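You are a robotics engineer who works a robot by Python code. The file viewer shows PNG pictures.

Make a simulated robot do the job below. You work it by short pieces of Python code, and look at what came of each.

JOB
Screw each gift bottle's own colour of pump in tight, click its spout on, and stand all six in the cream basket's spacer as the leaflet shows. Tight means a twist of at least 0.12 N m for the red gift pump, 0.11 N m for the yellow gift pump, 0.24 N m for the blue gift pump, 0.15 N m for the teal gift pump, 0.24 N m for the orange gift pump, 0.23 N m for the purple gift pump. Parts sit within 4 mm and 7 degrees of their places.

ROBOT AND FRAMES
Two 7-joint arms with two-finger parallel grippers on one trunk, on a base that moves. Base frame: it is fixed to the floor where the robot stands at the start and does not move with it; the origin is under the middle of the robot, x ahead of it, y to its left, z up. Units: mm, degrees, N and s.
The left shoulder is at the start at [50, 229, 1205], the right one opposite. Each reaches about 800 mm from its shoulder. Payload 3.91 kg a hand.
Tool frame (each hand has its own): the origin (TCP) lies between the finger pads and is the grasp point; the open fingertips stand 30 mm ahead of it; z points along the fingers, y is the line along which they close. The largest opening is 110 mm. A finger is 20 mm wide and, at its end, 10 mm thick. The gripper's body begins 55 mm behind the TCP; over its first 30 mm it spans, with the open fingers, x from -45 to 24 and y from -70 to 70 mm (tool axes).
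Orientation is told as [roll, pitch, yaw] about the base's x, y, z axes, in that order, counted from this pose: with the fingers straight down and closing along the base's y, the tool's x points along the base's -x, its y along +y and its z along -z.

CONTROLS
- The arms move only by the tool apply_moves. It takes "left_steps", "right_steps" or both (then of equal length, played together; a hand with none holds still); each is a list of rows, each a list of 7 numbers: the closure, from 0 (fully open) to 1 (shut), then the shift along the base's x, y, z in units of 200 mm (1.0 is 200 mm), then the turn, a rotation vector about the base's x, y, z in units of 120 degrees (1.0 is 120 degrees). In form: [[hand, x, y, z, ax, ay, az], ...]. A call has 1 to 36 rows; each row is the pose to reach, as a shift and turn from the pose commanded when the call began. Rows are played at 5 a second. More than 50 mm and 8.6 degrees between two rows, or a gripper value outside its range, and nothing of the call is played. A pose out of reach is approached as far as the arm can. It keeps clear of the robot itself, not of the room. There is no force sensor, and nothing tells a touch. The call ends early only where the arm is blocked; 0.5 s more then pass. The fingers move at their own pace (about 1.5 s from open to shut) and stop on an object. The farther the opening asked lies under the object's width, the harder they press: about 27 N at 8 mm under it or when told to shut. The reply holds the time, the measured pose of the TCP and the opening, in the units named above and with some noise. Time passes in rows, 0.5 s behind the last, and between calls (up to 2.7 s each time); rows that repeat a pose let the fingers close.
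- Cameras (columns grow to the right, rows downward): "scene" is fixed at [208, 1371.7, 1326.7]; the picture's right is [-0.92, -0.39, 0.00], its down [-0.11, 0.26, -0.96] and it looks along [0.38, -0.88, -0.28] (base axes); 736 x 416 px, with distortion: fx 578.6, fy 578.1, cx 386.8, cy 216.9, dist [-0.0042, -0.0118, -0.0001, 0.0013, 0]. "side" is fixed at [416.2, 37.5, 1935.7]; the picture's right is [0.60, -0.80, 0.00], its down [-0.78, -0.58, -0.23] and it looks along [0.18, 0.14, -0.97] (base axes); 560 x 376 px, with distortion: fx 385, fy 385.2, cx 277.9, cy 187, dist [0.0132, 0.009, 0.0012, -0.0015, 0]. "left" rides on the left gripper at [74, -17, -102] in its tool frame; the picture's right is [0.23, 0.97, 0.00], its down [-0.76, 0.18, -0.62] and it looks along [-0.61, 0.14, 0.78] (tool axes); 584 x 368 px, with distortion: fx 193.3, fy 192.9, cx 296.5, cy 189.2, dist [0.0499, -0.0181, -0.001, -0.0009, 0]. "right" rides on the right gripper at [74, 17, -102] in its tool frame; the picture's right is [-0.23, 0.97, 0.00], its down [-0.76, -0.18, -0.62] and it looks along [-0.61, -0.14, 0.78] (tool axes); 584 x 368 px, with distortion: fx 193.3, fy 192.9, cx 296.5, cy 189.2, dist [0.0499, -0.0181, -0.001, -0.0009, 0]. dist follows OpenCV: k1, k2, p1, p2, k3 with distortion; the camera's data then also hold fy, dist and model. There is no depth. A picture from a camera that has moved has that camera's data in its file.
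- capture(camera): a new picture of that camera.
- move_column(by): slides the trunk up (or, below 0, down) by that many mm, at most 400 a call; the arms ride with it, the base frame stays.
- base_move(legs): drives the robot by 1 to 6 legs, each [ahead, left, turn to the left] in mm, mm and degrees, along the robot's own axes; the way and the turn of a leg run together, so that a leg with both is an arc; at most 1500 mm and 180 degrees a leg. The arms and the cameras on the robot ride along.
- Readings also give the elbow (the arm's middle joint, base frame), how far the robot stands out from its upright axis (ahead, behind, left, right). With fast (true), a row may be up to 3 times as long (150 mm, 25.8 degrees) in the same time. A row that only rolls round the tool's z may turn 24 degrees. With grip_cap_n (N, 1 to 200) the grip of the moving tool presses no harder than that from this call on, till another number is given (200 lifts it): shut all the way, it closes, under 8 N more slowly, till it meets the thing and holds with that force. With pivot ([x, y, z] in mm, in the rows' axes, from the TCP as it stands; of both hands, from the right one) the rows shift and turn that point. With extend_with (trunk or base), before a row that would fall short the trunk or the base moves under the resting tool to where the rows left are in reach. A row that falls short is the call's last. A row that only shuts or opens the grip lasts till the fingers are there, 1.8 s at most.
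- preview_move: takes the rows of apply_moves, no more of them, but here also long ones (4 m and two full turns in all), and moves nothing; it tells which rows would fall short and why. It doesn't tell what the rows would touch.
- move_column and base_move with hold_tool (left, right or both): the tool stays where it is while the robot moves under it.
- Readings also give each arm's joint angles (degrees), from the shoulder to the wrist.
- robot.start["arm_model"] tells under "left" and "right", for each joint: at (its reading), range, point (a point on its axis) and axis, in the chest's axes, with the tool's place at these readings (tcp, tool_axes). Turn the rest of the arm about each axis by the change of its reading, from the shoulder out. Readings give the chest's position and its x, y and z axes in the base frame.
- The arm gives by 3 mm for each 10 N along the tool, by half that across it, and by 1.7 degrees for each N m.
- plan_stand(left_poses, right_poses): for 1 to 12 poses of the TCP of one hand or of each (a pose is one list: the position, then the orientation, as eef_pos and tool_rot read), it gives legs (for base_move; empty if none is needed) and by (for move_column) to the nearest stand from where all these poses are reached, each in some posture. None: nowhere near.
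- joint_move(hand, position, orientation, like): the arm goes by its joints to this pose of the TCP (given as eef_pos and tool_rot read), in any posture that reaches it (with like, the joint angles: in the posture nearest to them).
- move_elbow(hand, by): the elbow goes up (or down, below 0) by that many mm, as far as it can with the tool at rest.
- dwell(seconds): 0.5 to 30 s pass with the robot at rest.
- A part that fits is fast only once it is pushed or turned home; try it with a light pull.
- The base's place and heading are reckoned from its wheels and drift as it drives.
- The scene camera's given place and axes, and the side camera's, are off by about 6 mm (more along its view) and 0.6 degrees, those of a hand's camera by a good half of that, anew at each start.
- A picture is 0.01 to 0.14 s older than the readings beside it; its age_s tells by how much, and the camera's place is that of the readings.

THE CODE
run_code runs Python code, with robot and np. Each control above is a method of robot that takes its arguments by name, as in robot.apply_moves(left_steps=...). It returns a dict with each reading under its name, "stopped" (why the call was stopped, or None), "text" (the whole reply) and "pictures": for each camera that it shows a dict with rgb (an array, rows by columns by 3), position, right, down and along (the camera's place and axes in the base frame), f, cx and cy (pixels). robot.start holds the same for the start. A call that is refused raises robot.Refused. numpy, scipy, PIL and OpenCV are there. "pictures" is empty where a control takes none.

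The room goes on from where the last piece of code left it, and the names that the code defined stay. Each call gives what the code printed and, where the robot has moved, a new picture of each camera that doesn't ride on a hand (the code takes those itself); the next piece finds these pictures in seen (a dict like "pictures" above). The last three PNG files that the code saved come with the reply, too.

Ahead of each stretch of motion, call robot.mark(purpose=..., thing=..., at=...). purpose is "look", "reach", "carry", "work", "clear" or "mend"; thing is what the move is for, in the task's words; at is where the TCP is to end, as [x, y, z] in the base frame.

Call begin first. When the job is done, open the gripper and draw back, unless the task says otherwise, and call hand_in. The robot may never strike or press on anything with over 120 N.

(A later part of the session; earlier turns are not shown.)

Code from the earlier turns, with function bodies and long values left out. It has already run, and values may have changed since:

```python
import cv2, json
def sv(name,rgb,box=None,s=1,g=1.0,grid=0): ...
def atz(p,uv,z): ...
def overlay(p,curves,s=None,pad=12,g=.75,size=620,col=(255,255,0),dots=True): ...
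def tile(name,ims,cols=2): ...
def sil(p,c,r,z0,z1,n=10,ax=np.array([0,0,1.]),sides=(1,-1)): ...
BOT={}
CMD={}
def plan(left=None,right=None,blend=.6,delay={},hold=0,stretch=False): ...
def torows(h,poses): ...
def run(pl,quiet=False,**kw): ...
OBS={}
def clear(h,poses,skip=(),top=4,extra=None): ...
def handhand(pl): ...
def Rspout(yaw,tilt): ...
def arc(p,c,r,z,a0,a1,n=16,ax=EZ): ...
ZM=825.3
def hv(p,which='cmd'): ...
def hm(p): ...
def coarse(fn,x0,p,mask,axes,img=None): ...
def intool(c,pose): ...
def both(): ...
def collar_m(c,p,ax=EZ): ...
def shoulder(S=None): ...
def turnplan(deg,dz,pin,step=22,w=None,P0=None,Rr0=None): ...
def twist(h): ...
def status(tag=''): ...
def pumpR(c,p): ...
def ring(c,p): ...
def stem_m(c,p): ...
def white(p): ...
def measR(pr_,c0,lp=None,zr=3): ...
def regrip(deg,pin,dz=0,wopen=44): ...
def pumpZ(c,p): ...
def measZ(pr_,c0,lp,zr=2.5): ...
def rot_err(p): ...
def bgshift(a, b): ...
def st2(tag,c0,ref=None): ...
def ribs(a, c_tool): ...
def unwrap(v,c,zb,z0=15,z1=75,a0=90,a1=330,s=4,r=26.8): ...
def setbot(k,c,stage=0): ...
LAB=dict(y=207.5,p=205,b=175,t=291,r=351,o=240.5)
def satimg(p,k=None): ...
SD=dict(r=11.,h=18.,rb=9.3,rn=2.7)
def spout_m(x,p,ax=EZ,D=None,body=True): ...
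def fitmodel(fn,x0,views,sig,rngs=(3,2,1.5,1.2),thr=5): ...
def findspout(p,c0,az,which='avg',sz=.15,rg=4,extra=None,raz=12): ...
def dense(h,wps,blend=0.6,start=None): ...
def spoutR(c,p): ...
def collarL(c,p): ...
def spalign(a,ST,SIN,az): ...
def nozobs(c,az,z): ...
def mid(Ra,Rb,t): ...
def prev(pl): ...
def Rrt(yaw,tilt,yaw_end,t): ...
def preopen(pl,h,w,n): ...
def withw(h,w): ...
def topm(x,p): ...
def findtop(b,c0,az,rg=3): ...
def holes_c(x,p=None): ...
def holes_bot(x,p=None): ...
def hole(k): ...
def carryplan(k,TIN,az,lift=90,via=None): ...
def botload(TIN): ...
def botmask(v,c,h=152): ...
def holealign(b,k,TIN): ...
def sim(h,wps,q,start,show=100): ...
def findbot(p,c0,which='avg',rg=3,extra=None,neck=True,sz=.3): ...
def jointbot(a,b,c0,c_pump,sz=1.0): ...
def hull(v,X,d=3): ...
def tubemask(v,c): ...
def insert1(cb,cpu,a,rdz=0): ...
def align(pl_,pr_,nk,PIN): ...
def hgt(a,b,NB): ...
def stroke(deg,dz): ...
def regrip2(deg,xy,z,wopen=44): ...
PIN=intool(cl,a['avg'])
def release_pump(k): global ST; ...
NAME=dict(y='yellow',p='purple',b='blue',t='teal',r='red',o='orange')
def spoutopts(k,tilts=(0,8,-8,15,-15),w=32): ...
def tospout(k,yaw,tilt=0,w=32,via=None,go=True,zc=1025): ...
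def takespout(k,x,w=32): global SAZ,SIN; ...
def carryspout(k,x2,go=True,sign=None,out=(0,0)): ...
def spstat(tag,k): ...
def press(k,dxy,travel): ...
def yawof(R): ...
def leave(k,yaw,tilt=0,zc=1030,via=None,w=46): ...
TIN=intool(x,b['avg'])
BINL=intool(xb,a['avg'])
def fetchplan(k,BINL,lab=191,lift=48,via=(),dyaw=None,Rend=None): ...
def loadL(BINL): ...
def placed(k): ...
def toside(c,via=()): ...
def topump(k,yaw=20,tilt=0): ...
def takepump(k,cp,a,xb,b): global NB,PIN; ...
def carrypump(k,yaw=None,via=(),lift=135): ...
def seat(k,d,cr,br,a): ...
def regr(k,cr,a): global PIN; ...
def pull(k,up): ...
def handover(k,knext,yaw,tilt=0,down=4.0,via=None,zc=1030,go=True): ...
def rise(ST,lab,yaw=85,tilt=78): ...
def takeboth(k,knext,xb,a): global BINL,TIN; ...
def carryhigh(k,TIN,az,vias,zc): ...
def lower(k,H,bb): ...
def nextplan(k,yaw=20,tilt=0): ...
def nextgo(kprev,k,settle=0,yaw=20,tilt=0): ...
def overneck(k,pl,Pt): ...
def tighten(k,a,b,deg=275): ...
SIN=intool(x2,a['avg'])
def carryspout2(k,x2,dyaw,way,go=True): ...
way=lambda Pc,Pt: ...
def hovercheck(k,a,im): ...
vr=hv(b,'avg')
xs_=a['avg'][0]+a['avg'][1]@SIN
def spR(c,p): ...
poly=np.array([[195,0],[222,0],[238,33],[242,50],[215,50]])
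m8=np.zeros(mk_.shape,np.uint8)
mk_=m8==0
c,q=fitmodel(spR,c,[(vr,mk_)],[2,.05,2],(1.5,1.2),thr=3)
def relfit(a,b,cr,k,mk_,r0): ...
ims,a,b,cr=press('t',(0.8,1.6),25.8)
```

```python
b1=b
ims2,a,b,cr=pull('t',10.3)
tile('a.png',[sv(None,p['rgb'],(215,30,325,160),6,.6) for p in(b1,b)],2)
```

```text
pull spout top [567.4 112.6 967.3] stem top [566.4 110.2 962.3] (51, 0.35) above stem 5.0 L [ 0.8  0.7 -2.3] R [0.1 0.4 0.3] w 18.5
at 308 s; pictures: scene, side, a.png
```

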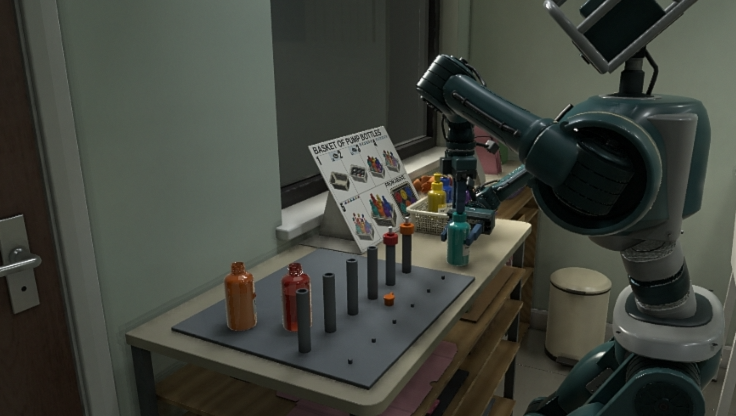

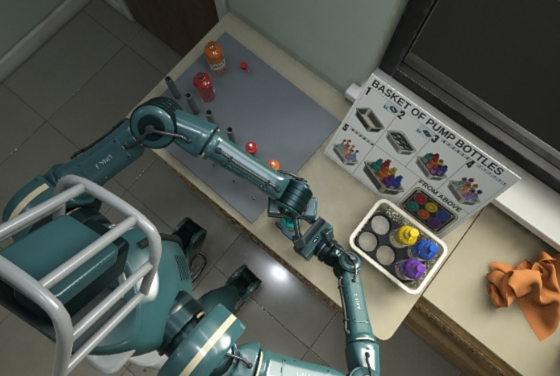

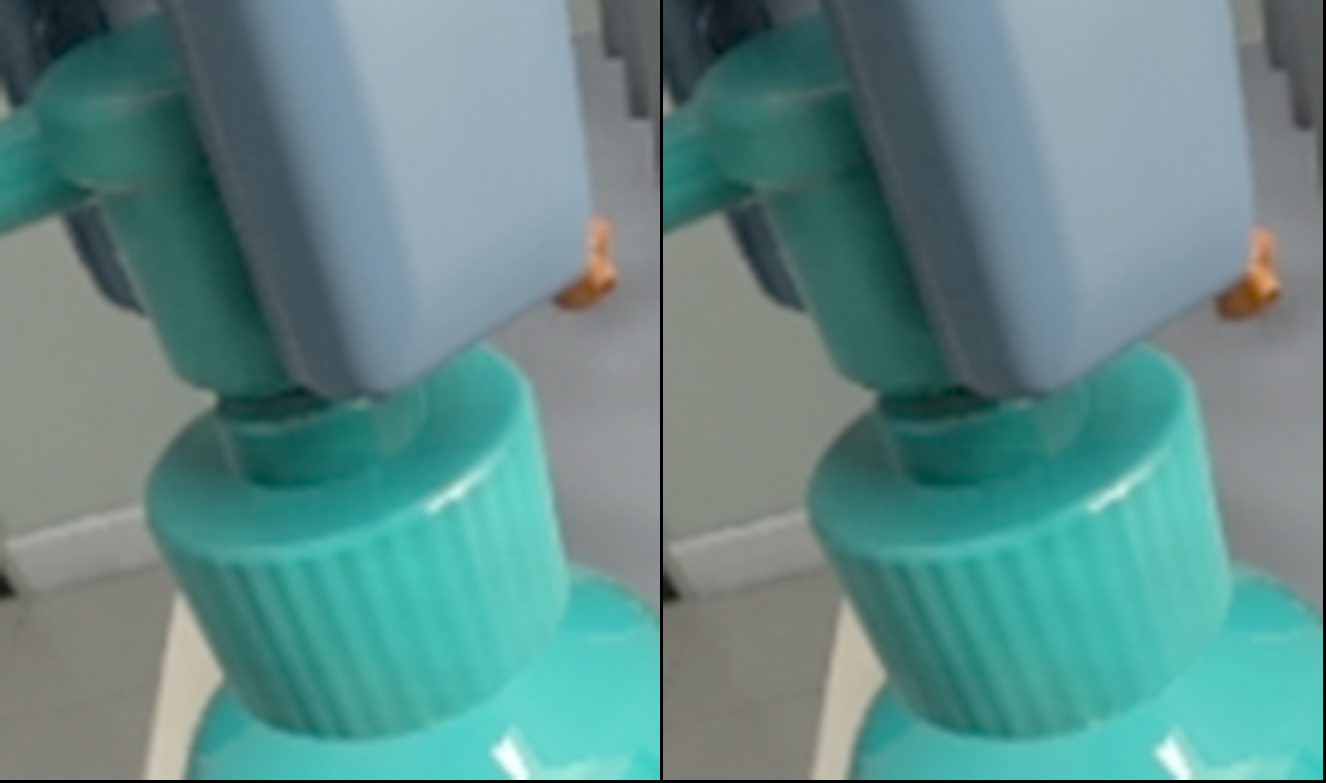

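```python
ST=np.array([565.9,110.6,960.9])
handover('t','o',45,go=False,zc=1025)
Rg=Rspout(45,0); Pg=np.r_[BOT['o'][:2],ZM+140.5]
print(robot.preview_move(left_steps=torows('left',[(CMD['left'][0]+[0,0,45],CMD['left'][1],40),(np.r_[Pg[:2],1017],Rg,40),(Pg,Rg,40),(Pg+[0,0,48],Rg,40)]))['text'])
```

```text
left clearance [('bot_t', (8.8, 'finger', 0)), ('noz_t', (15.1, 'finger', 0)), ('bot_o', (18.0, 'finger', 20)), ('pump_r', (37.2, 'finger', 5))]
right clearance [('noz_t', (6.5, 'finger', 3)), ('bot_t', (8.3, 'finger', 21)), ('basket', (13.9, 'body', 0)), ('table', (33.6, 'body', 3))]
hand-hand (40.7, 0)
left clearance [('bot_o', (7.5, 'finger', 0)), ('bot_r', (61.8, 'finger', 0)), ('sp_r', (99.6, 'finger', 0)), ('table', (110.5, 'finger', 0))]
  0 [568. 112. 986.] [ 113.  -15. -110.   74.  120.  -73.  117.] 0.0 elbow [ 524.  399. 1254.]
  6 [ 665.  283. 1025.] [ 113.   14. -108.   86.  114.  -80.  106.] 0.0 elbow [ 545.  555. 1259.]
  12 [ 798.  517. 1019.] [ 109.   32. -114.   62.  110.  -86.   73.] 0.0 elbow [ 528.  649. 1224.]
  18 [840. 592. 993.] [ 102.   29. -116.   39.  112.  -86.   56.] 0.0 elbow [ 543.  632. 1196.]
  21 [840. 592. 993.] [ 102.   29. -116.   39.  113.  -86.   56.] 0.0 elbow [ 543.  632. 1197.]
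every row is in reach
at 311 s; pictures: scene, side
```

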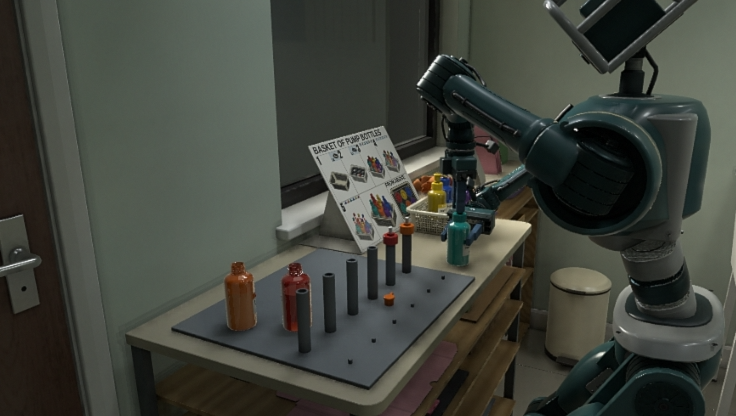

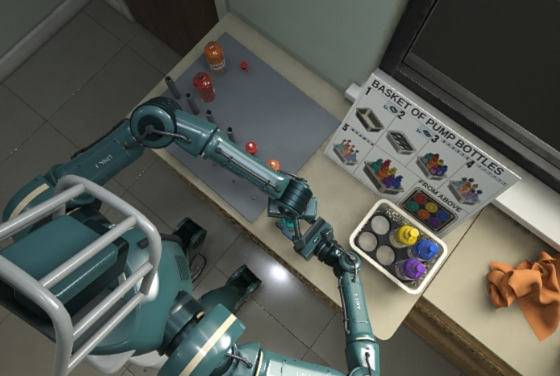

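```python
a,b,x,xb=handover('t','o',45,zc=1025)
sv('b.png',unwrap(hv(a,'avg'),xb,ZM,z0=10,z1=85,a0=150,a1=320));
```

```text
left clearance [('bot_t', (8.8, 'finger', 0)), ('noz_t', (15.1, 'finger', 0)), ('bot_o', (18.0, 'finger', 20)), ('pump_r', (37.2, 'finger', 5))]
right clearance [('noz_t', (6.5, 'finger', 3)), ('bot_t', (8.3, 'finger', 21)), ('basket', (13.9, 'body', 0)), ('table', (33.6, 'body', 3))]
hand-hand (40.7, 0)
left clearance [('bot_o', (7.5, 'finger', 0)), ('bot_r', (61.8, 'finger', 0)), ('sp_r', (99.6, 'finger', 0)), ('table', (110.5, 'finger', 0))]
left [841.9 591.8 993.6] err [ 1.6 -0.2  0.8] [-0.07, 0.07, -0.2] w 45.4 q [ 103.7   27.2 -121.7   37.8  117.6  -84.9   54.5] el [541.6, 624.3, 1203.5]
right [565.1 110.8 957. ] err [-0.8  0.2 -0.3] [0.01, -0.1, -0.2] w 48.2 q [ 121.5   38.3 -126.5  119.4  -74.9   65.4   57.8] el [436.0, -133.9, 1264.3]
t 317.5 chest [192.8, 293.0, 1144.6] stopped None
top [565.6 109.5 961.2 186.9] (105, 0.51) in tool [-0.2  1.4 -4.2]
o [841.4 594.  825.3] (78, 0.33) [840.3 592.  948.4] track [ 1.4 -0.4  0.6]
at 319 s; pictures: scene, side, a.png, b.png
```

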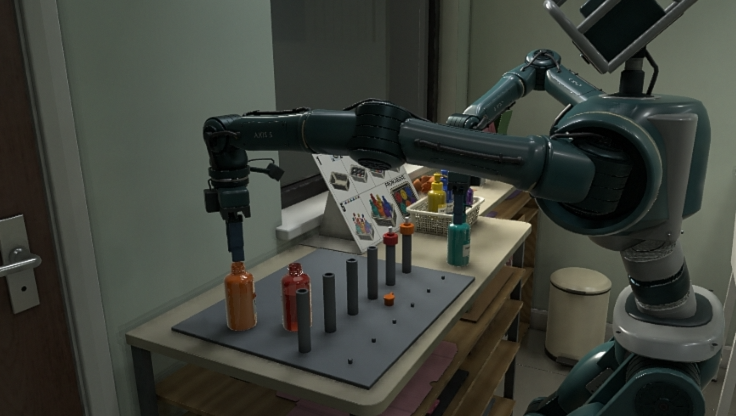

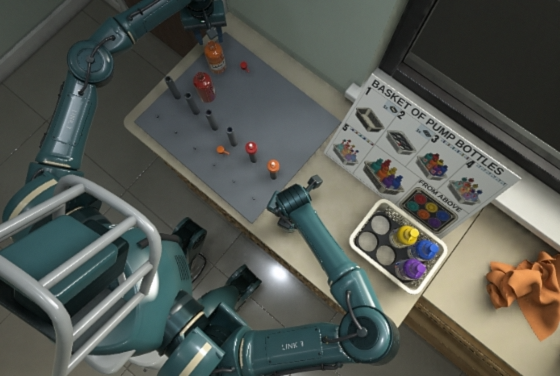

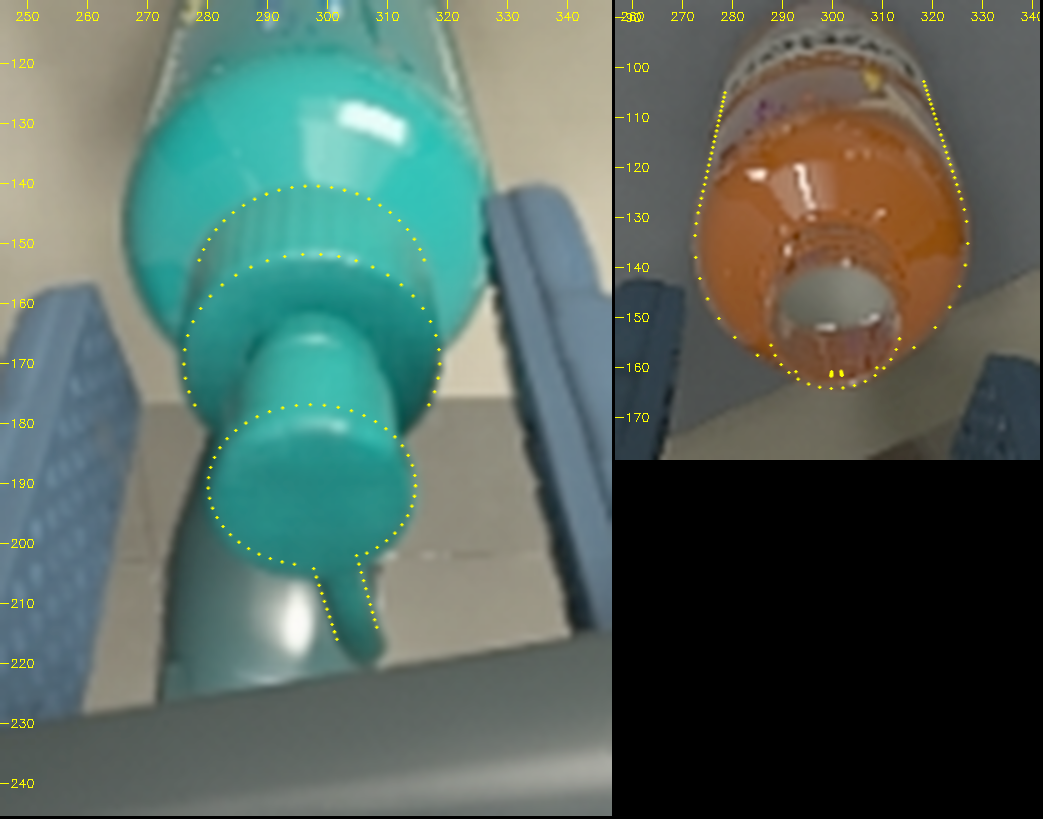

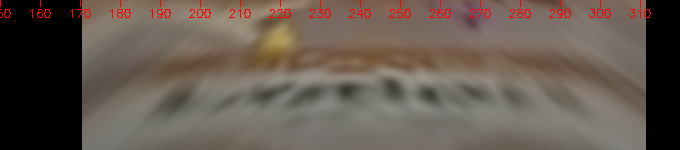

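```python
def takeboth(k,knext,xb,a,ty=0):
    global TIN,BINL
    e=a['avg'][0]-CMD['left'][0]; Rl=CMD['left'][1]; c=.7*xb[:2]+.3*BOT[knext][:2]-.5*e[:2]; Pl=np.r_[c,ZM+110.5]-Rl[:,2]*30
    robot.mark(purpose='reach',thing=NAME[knext]+' gift bottle',at=Pl.tolist())
    pl=plan(left=[(Pl+[0,0,14],None,44,14),(Pl,None,42,10)]); pl['left'].append((Pl,Rl,12))
    n=len(pl['left']); Pr,Rr,_=CMD['right']; Pr=Pr+Rr[:,1]*ty*.85; pl['right']=[(Pr,Rr,48)]*(n-1)+[(Pr,Rr,20)]
    run(pl); a,b=both()
    x,q,v=findtop(b,ST,LAB[k],rg=1.5); TIN=intool(x,b['avg']); print('top',x,q,'TIN',TIN)
    x2,qb,imb=findbot(a,xb,neck=False,rg=1.5); BINL=intool(np.r_[(x2[:2]+xb[:2])/2,ZM],a['avg']); print(knext,x2,qb,'in tool',BINL)
    tile('a.png',[overlay(v,topm(x,v),s=6,pad=30,g=.75),imb],2)
    for n_ in('bot_'+k,'noz_'+k,'bot_'+knext): OBS.pop(n_)
    return a,b,x
LAB['o']=241
a,b,x=takeboth('t','o',xb,a,ty=1.4)
wr,Pb,Rb=carryplan('t',TIN,(x[3]+LAB['t'])/2)
ZT=815.7; wl,Pt,dyaw=fetchplan('o',BINL,lab=190,lift=48,via=[(815,515),(778,410),(748,280),(712,170),(640,125)]); ZT=817.3
pl=plan(left=wl,right=wr)
clear('right',pl['right'][3:],skip=('table',),extra=botload(TIN),top=5); clear('left',pl['left'][2:],skip=('table',),extra=loadL(BINL),top=6); handhand(pl); prev(pl); print(Pb,Pt,dyaw)
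```

```text
left [839.2 593.8 965.8] err [-1.2  0.2  0. ] [-0.07, 0.07, -0.2] w 23.2 q [ 101.3   28.4 -121.2   39.6  116.4  -82.    55.3] el [545.6, 630.7, 1191.5]
right [565.8 108.5 955.7] err [-0.3 -0.9 -1.6] [0.2, 0.03, -0.2] w 30.6 q [ 121.5   38.5 -126.5  119.3  -74.9   65.4   57.5] el [435.5, -135.8, 1263.7]
t 320.6 chest [192.8, 293.0, 1144.6] stopped None
top [565.6 109.1 961.1 186.7] (81, 0.46) TIN [-0.1 -0.  -5. ]
o [840.5 594.2 825.4] (61, 0.37) in tool [ -1.4  -0.2 141. ]
right clearance [('basket', (13.8, 'load', 6)), ('bot_y', (32.5, 'load', 19)), ('noz_y', (38.7, 'load', 7)), ('bot_p', (68.0, 'load', 7)), ('bot_b', (82.4, 'load', 7))]
left clearance [('bot_r', (29.1, 'load', 2)), ('pump_o', (34.9, 'load', 11)), ('hold_o', (40.2, 'load', 11)), ('sp_r', (40.7, 'load', 2)), ('pump_r', (52.4, 'load', 8)), ('hold_r', (57.7, 'load', 8))]
hand-hand (111.0, 17)
23 rows: every row is in reach
[ 655.4 -101.8  992.7] [566.7 110.3 956.7] -51
at 325 s; pictures: scene, side, a.png
```

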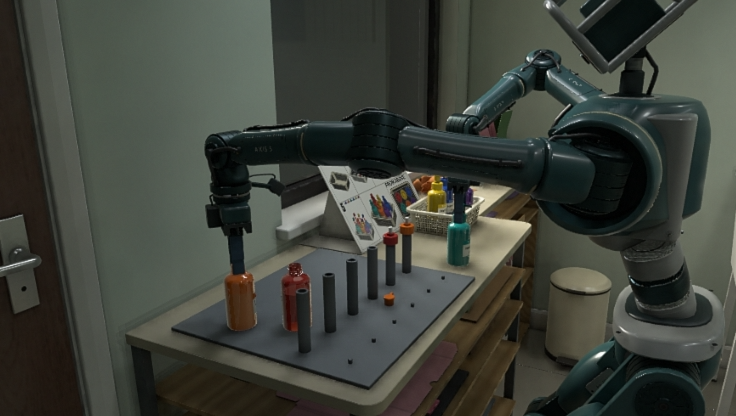

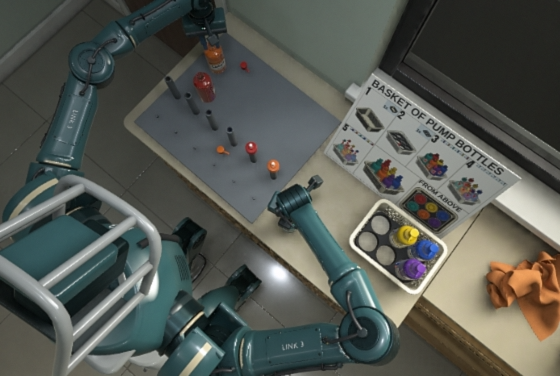

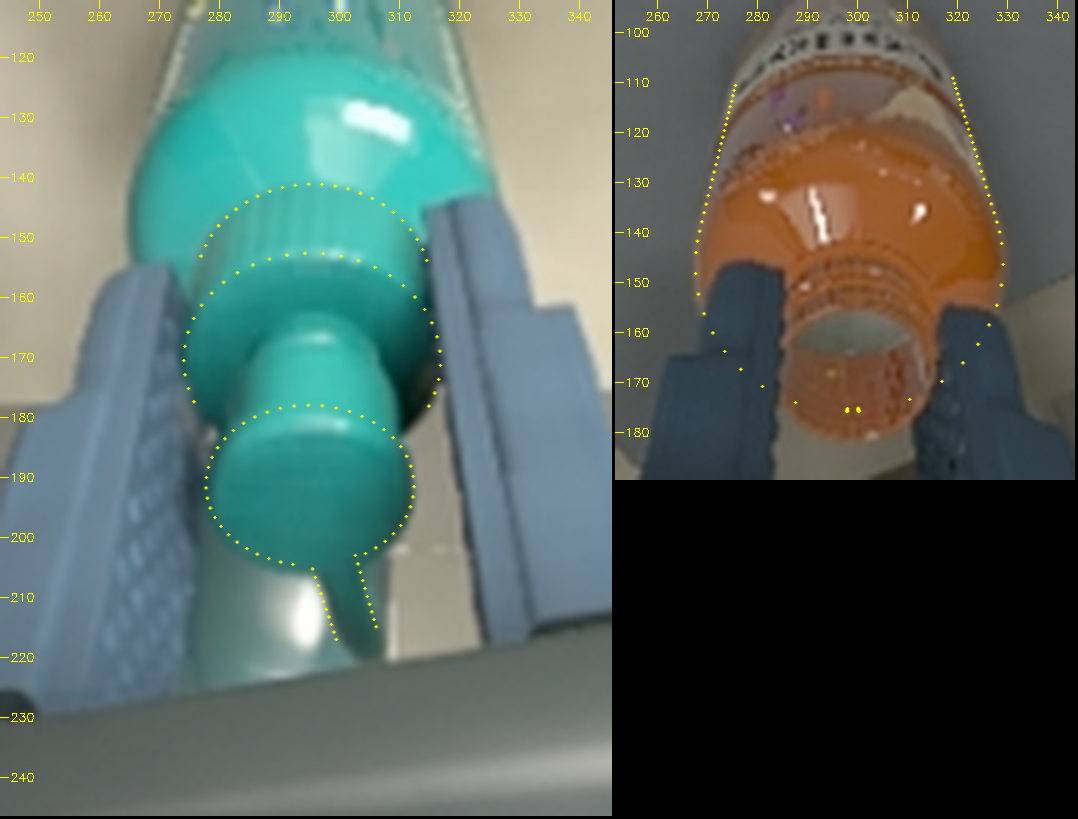

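```python
TIN=np.array([-.4,0,-4.3]); wr,Pb,Rb=carryplan('t',TIN,(x[3]+LAB['t'])/2,lift=94)
pl=plan(left=wl,right=wr)
robot.mark(purpose='carry',thing='teal gift bottle (right hand), orange gift bottle (left hand)',at=Pb.tolist())
run(pl); LAB['o']+=dyaw
a,b=both()
H,bb,im=holealign(b,'t',TIN)
xb,qb,imb=findbot(a,a['avg'][0]+a['avg'][1]@BINL,neck=False,sz=1,rg=1.5); print('orange',xb,qb,'in tool',intool(xb,a['avg']),'track',a['avg'][0]-CMD['left'][0])
tile('a.png',[im,imb],2)
```

```text
left [567.  109.3 958.5] err [ 0.3 -1.   1.8] [-0.2, 0.02, 0.2] w 23.2 q [ 109.6  -15.9 -111.1   74.   116.9  -71.1   79.9] el [528.6, 394.5, 1235.3]
right [ 655.1 -102.9  993.2] err [-0.6 -1.2 -0.2] [0.01, 0.2, 0.3] w 30.6 q [ 117.7   57.4 -122.1   89.6  -75.1   82.2   24.9] el [372.9, -204.5, 1217.0]
t 329.4 chest [192.7, 292.9, 1144.5] stopped None
spacer [ 681.2 -163.9  845.1   -2.8] (82, 0.47) hole [ 653.7 -101.5  845.1] base [ 654.5 -102.1  853.3] fit [ 654.4 -102.1] (56, 0.3) offset [-0.7  0.7] track err [-0.4 -0.6 -0.7]
orange [566.9 109.3 817.2] (54, 0.33) in tool [ -0.1   0.2 141. ] track [ 0.3 -0.7  1.5]
at 330 s; pictures: scene, side, a.png
```

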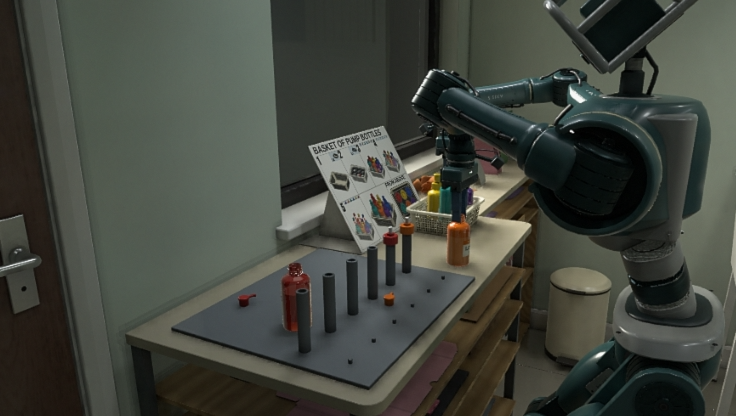

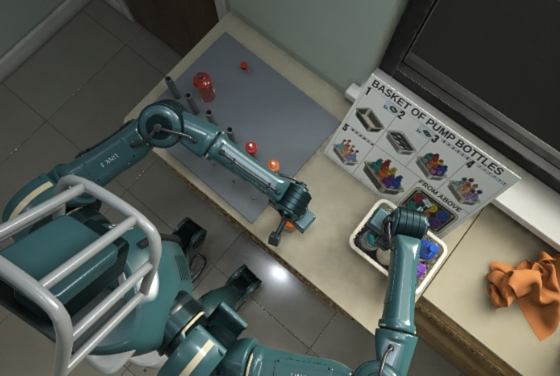

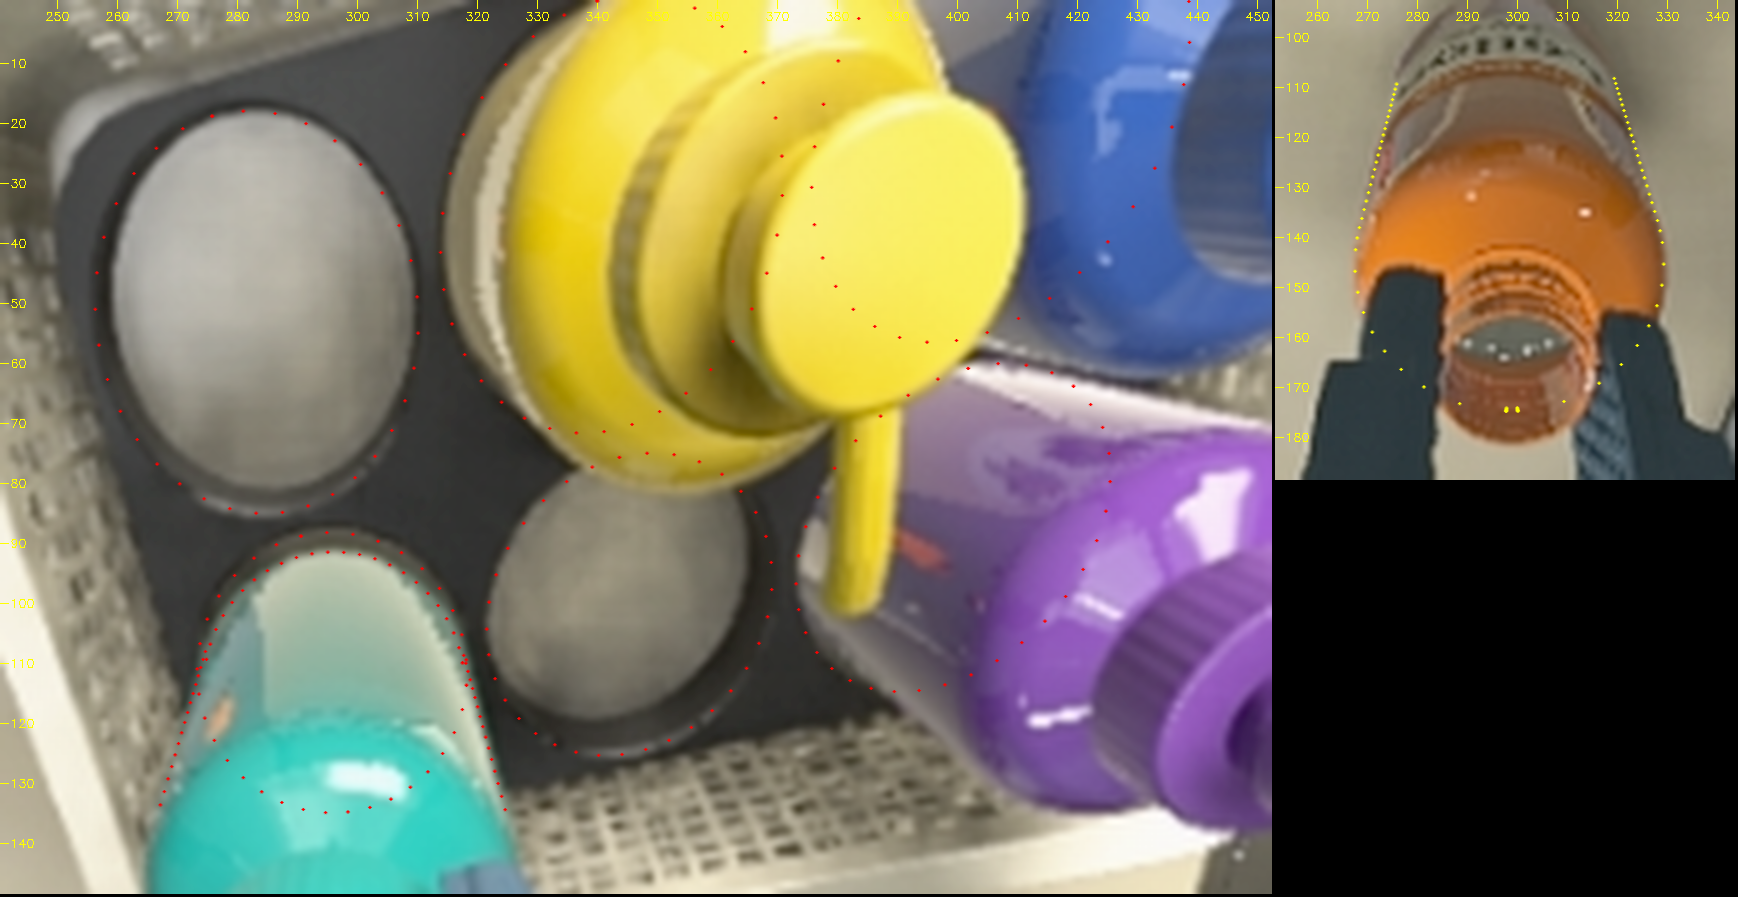

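```python
vr=hv(b,'avg')
xy_,q=fitmodel(lambda x,pp:spout_m(x,pp,body=False),[713.1,-165.7,969.5,177],[(vr,None)],[1.5,1.5,2,4],(4,3,2,1.5,1.2),thr=4); print('yellow spout top',xy_,q)
for z in(-5,-8,-11): print(z,atz(vr,(383.5,101),xy_[2]+z)-xy_[:3])
imy=overlay(vr,spout_m(xy_,vr,body=False),s=6,pad=15,g=.8,col=(255,0,0)); tile('b.png',[imy],1)
bb[2]+=0.8
lower('t',H,bb)
placed('t'); NB=np.array([566.8,109.6,817.4]); setbot('o',NB,0)
pl,Ps=nextplan('o')
```

```text
yellow spout top [ 712.2 -168.   968.5  171.7] (59, 0.27)
-5 [-29.9   0.5  -5. ]
-8 [-31.   -0.5  -8. ]
-11 [-32.1  -1.5 -11. ]
right [ 654.  -102.4  959.6] err [-1.1 -1.2  0.1] [0.01, 0.3, 0.3] w 30.6 q [ 113.9   57.7 -122.7   90.3  -77.1   78.1   25.5] el [378.2, -202.1, 1206.9]
t 332.1 chest [192.7, 293.0, 1144.4] stopped None
R [-0.5 -1.  -0. ] [0.1 0.2 0.2]
[ 654.  -102.1  964.   177. ] (82, 0.48) [-0.7  0.  -4.5]
left clearance [('bot_o', (7.6, 'finger', 0)), ('pump_o', (23.4, 'finger', 7)), ('hold_o', (34.4, 'finger', 7)), ('pump_r', (40.0, 'finger', 21))]
right clearance [('bot_t', (4.7, 'finger', 0)), ('bot_o', (11.0, 'finger', 21)), ('basket', (13.3, 'body', 21)), ('noz_t', (17.8, 'finger', 0)), ('noz_y', (30.0, 'finger', 0)), ('table', (33.6, 'body', 21)), ('bot_y', (36.7, 'finger', 0))]
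right clearance [('bot_t', (5.5, 'finger', 0)), ('noz_t', (17.8, 'finger', 0)), ('noz_y', (31.1, 'finger', 0)), ('bot_y', (43.6, 'finger', 0)), ('basket', (63.2, 'finger', 0))]
hand-hand (93.2, 17)
left clearance [('pump_o', (7.3, 'finger', 0)), ('hold_o', (12.6, 'finger', 0)), ('pump_r', (27.8, 'finger', 0)), ('hold_r', (33.9, 'finger', 0))]
  0 [567. 110. 960.] [ 108.  -15. -109.   74.  114.  -73.   81.] 0.0 elbow [ 532.  398. 1230.]
  21 [653. 231. 998.] [ 108.    6. -106.   81.  110.  -80.   94.] 0.0 elbow [ 556.  511. 1235.]
  0 [ 655. -101.  963.] [ 112.   58. -120.   91.  -78.   80.   26.] 0.0 elbow [ 377. -205. 1203.]
  21 [566. 104. 890.] [  66.   67. -101.  103.   -7.   47. -120.] 0.0 elbow [ 336. -224. 1085.]
at 333 s; pictures: scene, side, b.png, a.png
```

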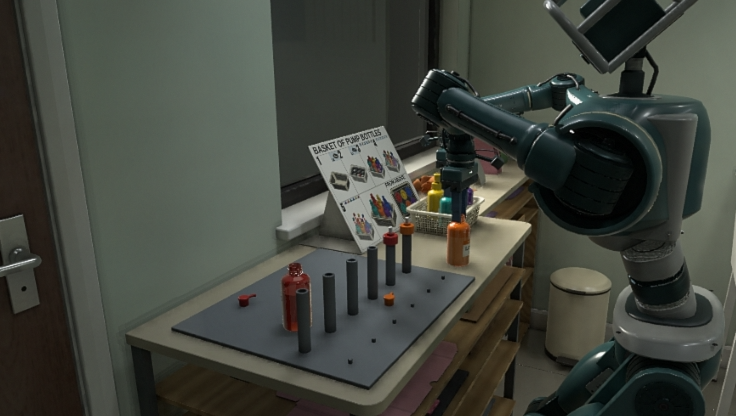

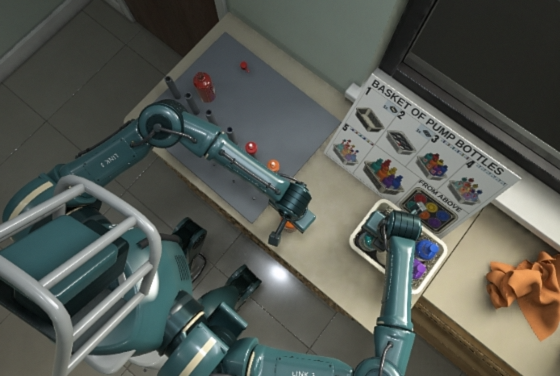

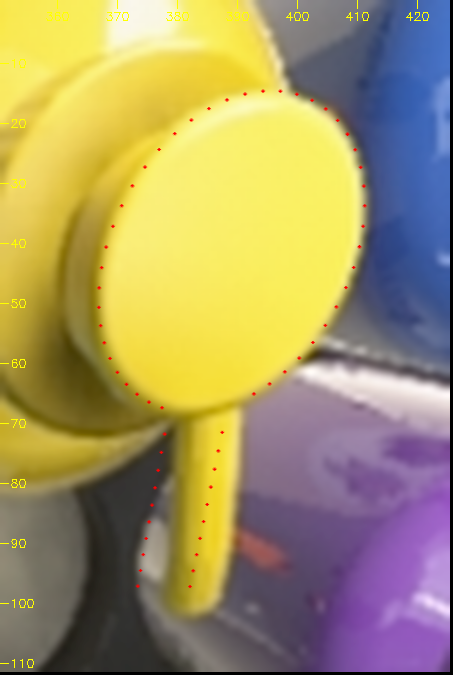

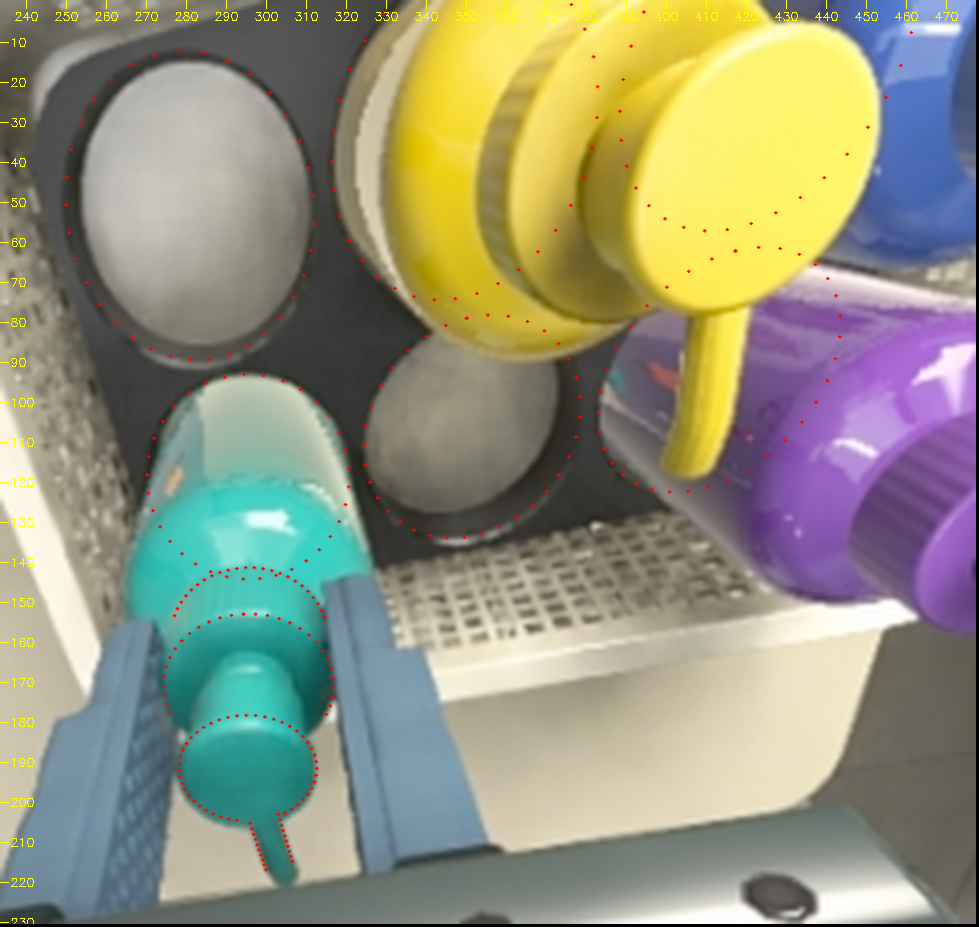

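```python
a,b,cp,xb=nextgo('t','o')
```

```text
left [653.3 231.2 997.9] err [0.2 0.2 0.4] [0.03, 0.22, -0.1] w 50.2 q [ 114.7    3.3 -115.7   80.4  120.   -72.8   90.5] el [541.3, 496.2, 1269.3]
right [565.9 104.5 889. ] err [-0.4  0.4 -1.4] [-0.09, 0.11, 0.29] w 76.1 q [  65.5   66.4 -100.9  102.    -6.9   47.2 -119.7] el [338.2, -222.6, 1085.5]
t 338.4 chest [191.5, 291.9, 1146.3] stopped None
pump [653.2 230.8 957.5] (90, 0.32) BA [653.1 231.  957.3] track [ 1.1 -0.2  0.2]
bottle [566.7 111.3 817.3] (58, 0.29) in tool [-68.5  -0.1  21.8] track [ 0.1  0.3 -1.6]
at 339 s; pictures: scene, side, a.png
```

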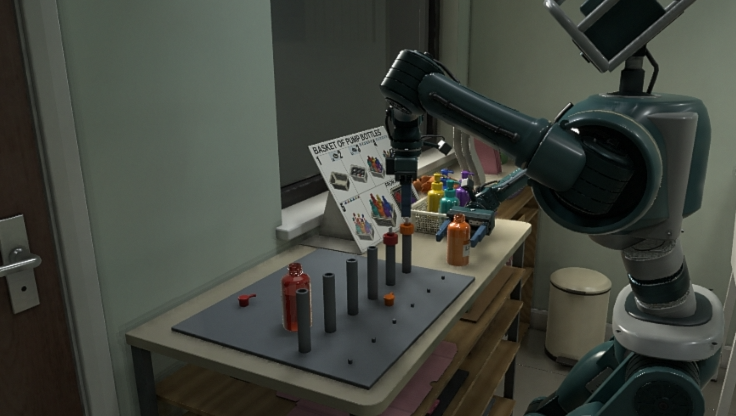

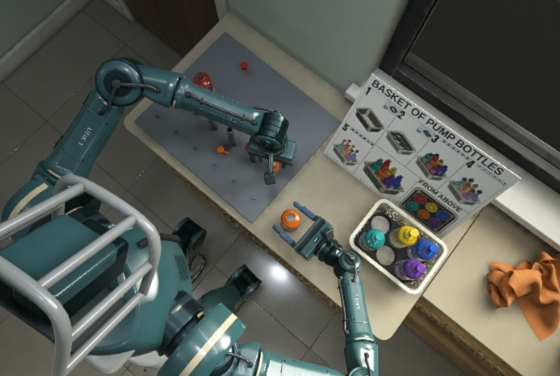

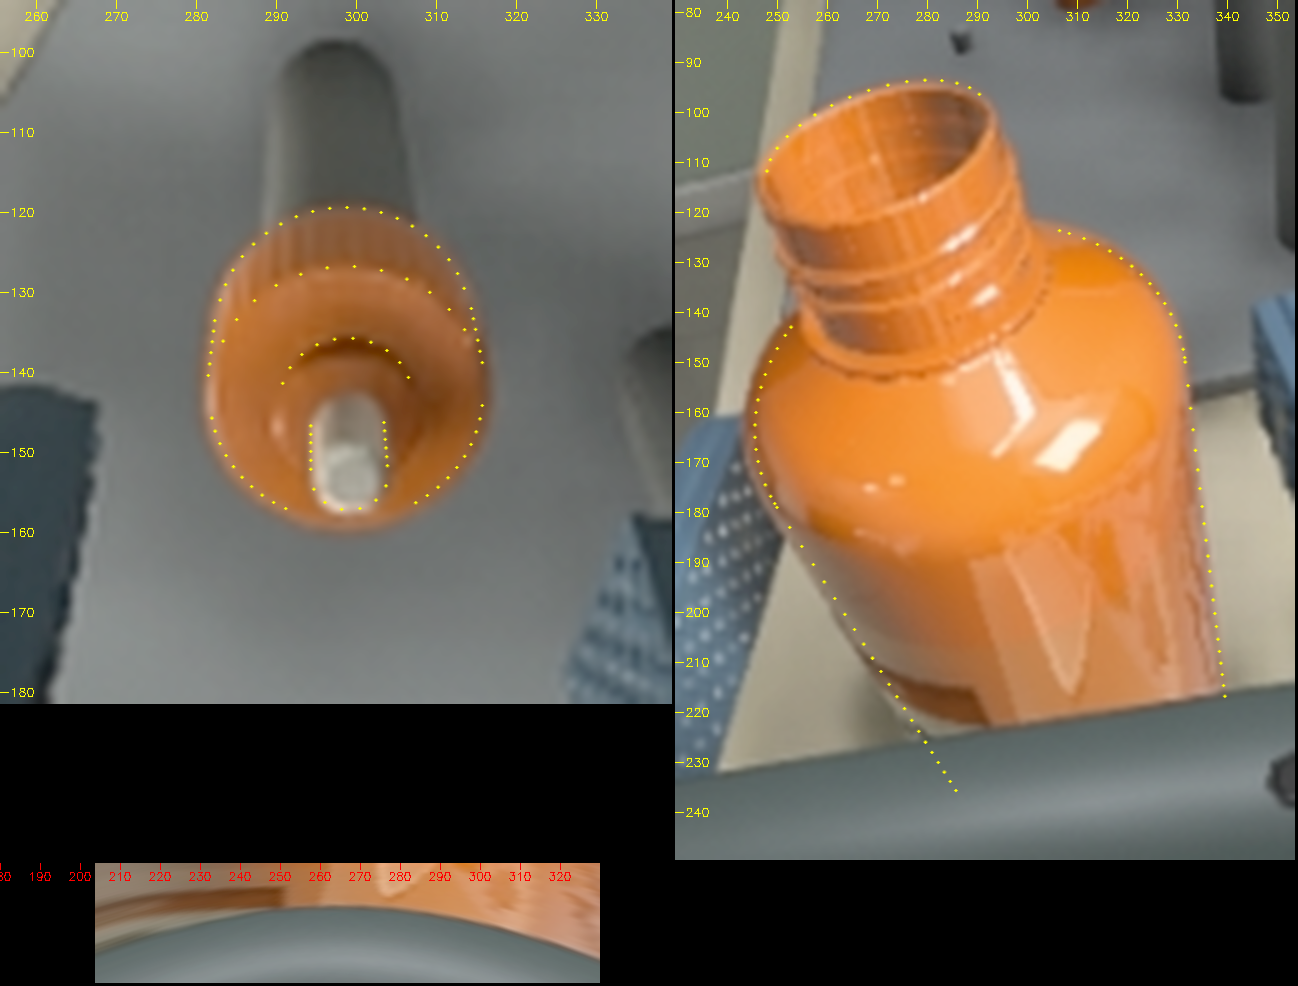

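```python
LAB['o']=189.5
a,b=takepump('o',cp,a,xb,b); pl,Pt=carrypump('o'); print(Pt)
import shutil; shutil.copy('a.png','b.png')
if np.hypot(*PIN[:2])<1.8 and 30<a['w']<32 and 51<b['w']<54:
    a,b,cpu,cb=overneck('o',pl,Pt)
```

```text
left [653.8 230.2 952.8] err [ 1.2 -0.8 -0.8] [0.03, 0.22, -0.2] w 31.1 q [ 111.3    2.1 -119.    81.1  117.7  -68.    91.5] el [548.9, 490.6, 1247.8]
right [565.2 105.3 890.5] err [-1.   1.2  0.1] [-0.19, 0.14, 0.09] w 52.3 q [  67.8   66.5 -103.5  102.6   -5.7   46.8 -120.4] el [336.6, -224.3, 1085.4]
t 341.9 chest [192.0, 292.2, 1145.1] stopped None
pump [653.8 230.4 957.6] (60, 0.23) PIN [ 0.   0.2 -4.1]
bottle [564.2 112.9 817.1] (42, 0.58) in tool [-69.7  -1.5  23. ] track [-1.   0.9 -0.3]
left clearance [('bot_o', (10.4, 'load', 6)), ('hold_o', (30.0, 'load', 0)), ('pump_r', (73.7, 'load', 0)), ('hold_r', (79.7, 'load', 0)), ('hold_b', (156.6, 'load', 0))]
hand-hand (70.9, 11)
12 rows: every row is in reach
[[652.6, 231.0, 955.9], [652.6, 231.0, 969.0], [652.6, 231.0, 997.8], [652.6, 231.0, 1032.3], [652.6, 231.0, 1066.4], [647.4, 224.0, 1091.3], [626.5, 196.0, 1095.4], [601.2, 162.2, 1094.3]]
[ 564.3  112.7 1075.5]
left [ 565.1  113.6 1074.3] err [ 0.8  0.9 -1.2] [0.06, 0.13, -0.2] w 31.1 q [ 123.3  -14.6 -106.3   70.   129.4  -80.6  100.2] el [499.5, 404.1, 1302.8]
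t 347.4 chest [192.3, 292.7, 1144.1] stopped None
pump [ 565.2  112.9 1078.9] (57, 0.26) [-0.1  0.1 -4.1] track [ 0.9  0.  -0.8]
left sees [567.7 109.5 817.1] (57, 0.16) right sees [565.2 109.5 818.4] (59, 0.43) joint [565.5 109.  818.7] (110, 0.34)
at 348 s; pictures: scene, side, b.png, a.png
```

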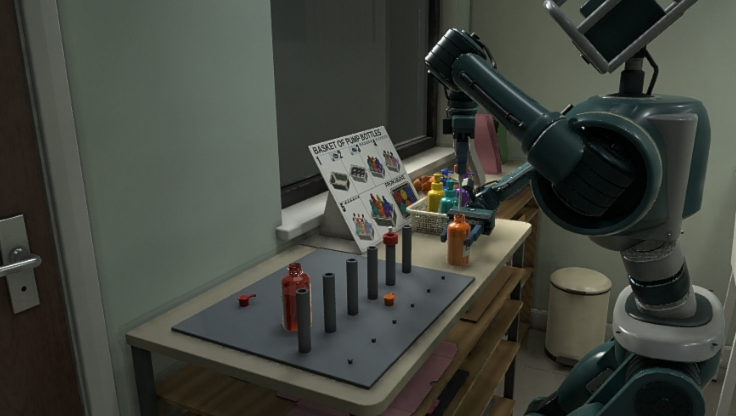

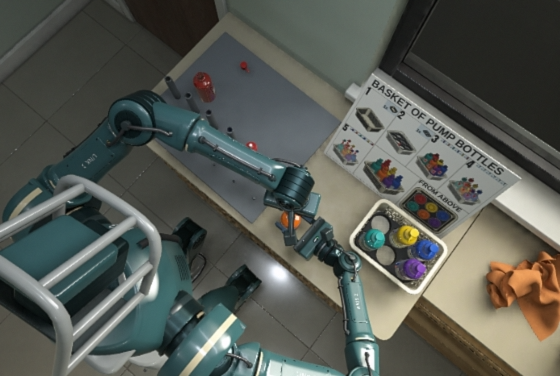

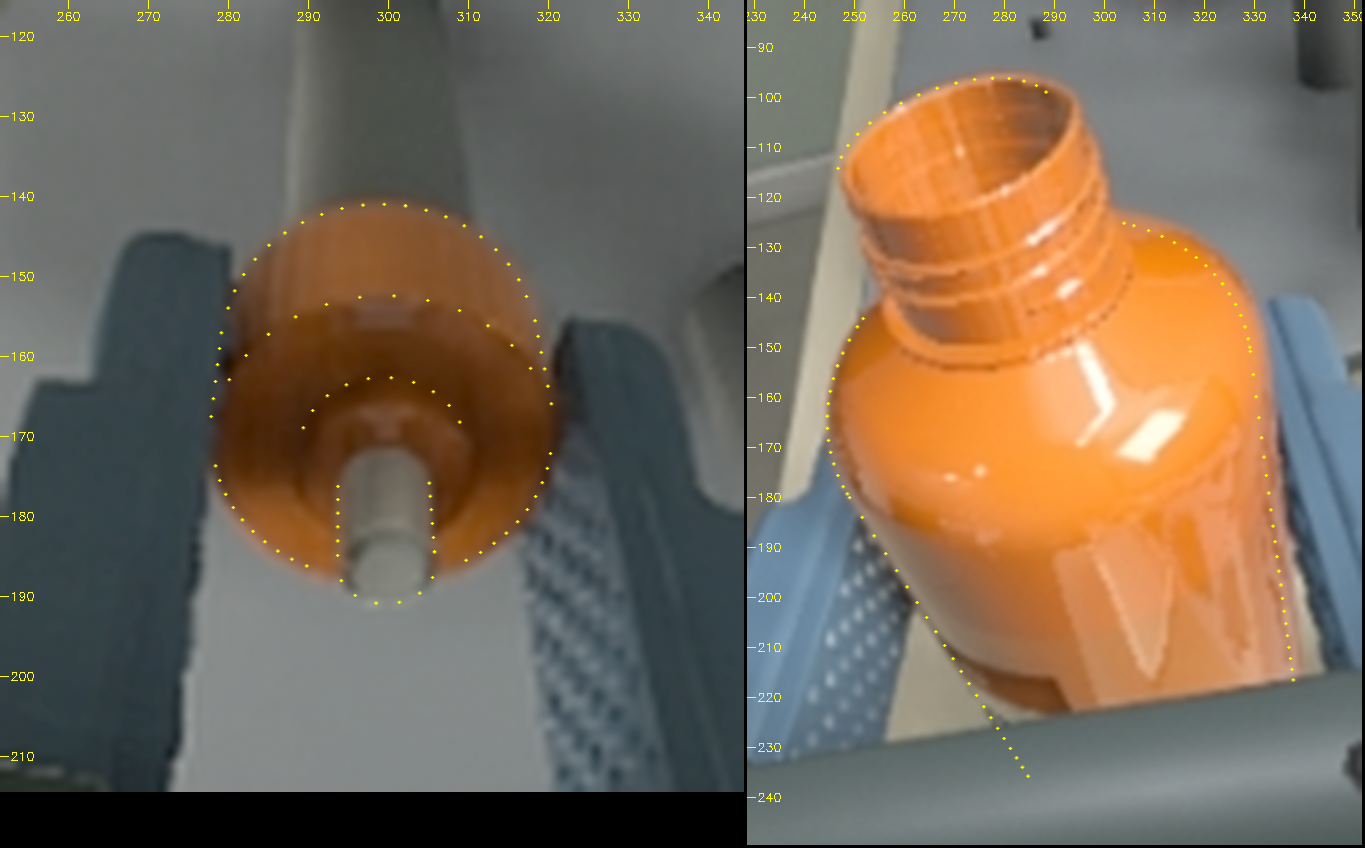

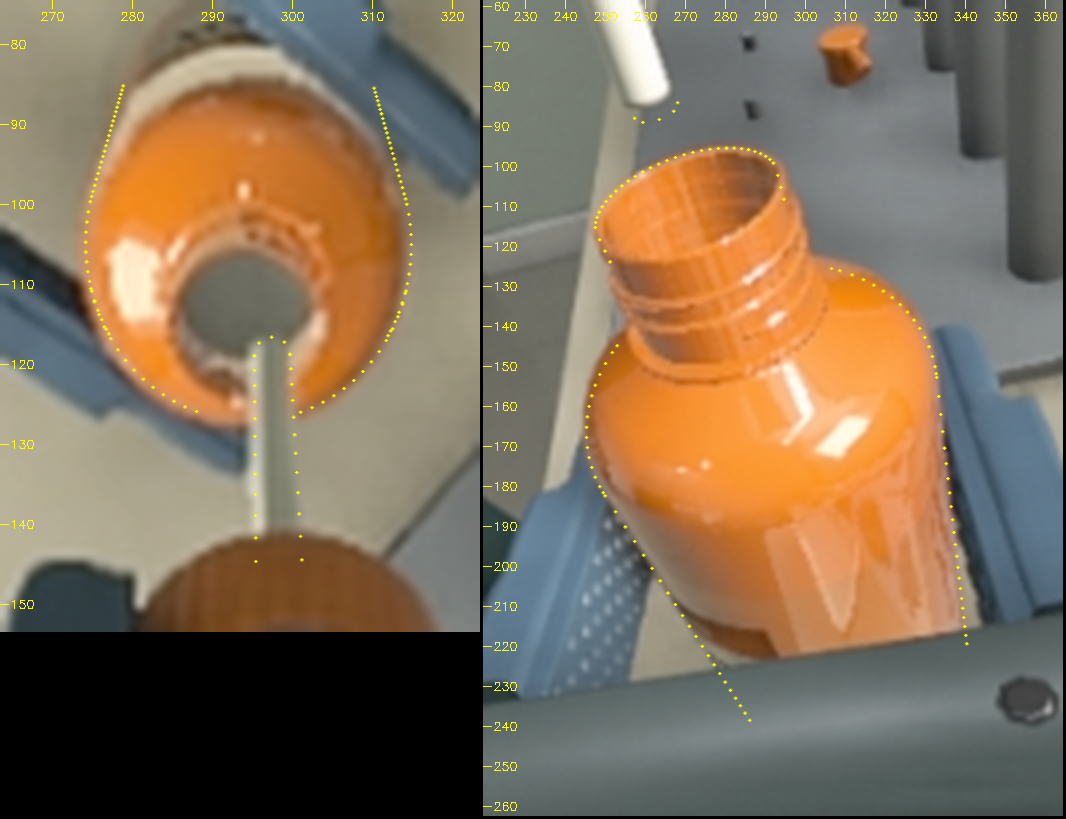

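```python
NB=np.array([565.8,109.3,818.0]); e=a['avg'][0]-CMD['left'][0]
tgt=np.r_[cpu[:2]+[1.4,-3.6]-.5*e[:2],818.0]
robot.mark(purpose='carry',thing='orange gift pump',at=[NB[0],NB[1],NB[2]+160])
insert1(tgt,cpu,a); a,b=both(); d,cr,br,ims=align(a,b,NB,PIN); tile('a.png',ims,2)
```

```text
left [565.7 109.2 978. ] err [0.  0.1 1.1] [0.12, 0.26, -0.2] w 31.1 q [ 115.1  -17.  -113.4   73.8  123.8  -70.1  103.3] el [515.8, 389.0, 1262.5]
t 350.3 chest [192.8, 292.8, 1144.1] stopped None
R: bottle [565.6 109.4 818.7] (22, 0.84) collar [564.1 109.2 983.6] (22, 0.29) | L: bottle [567.9 109.8 818. ] (46, 0.17) collar [565.6 109.1 981.9] | lateral [1.44, 0.76] prior [0.2 0.2] -> move [1.3, 0.04] track [-0.  -0.1  0.9]
at 351 s; pictures: scene, side, a.png
```

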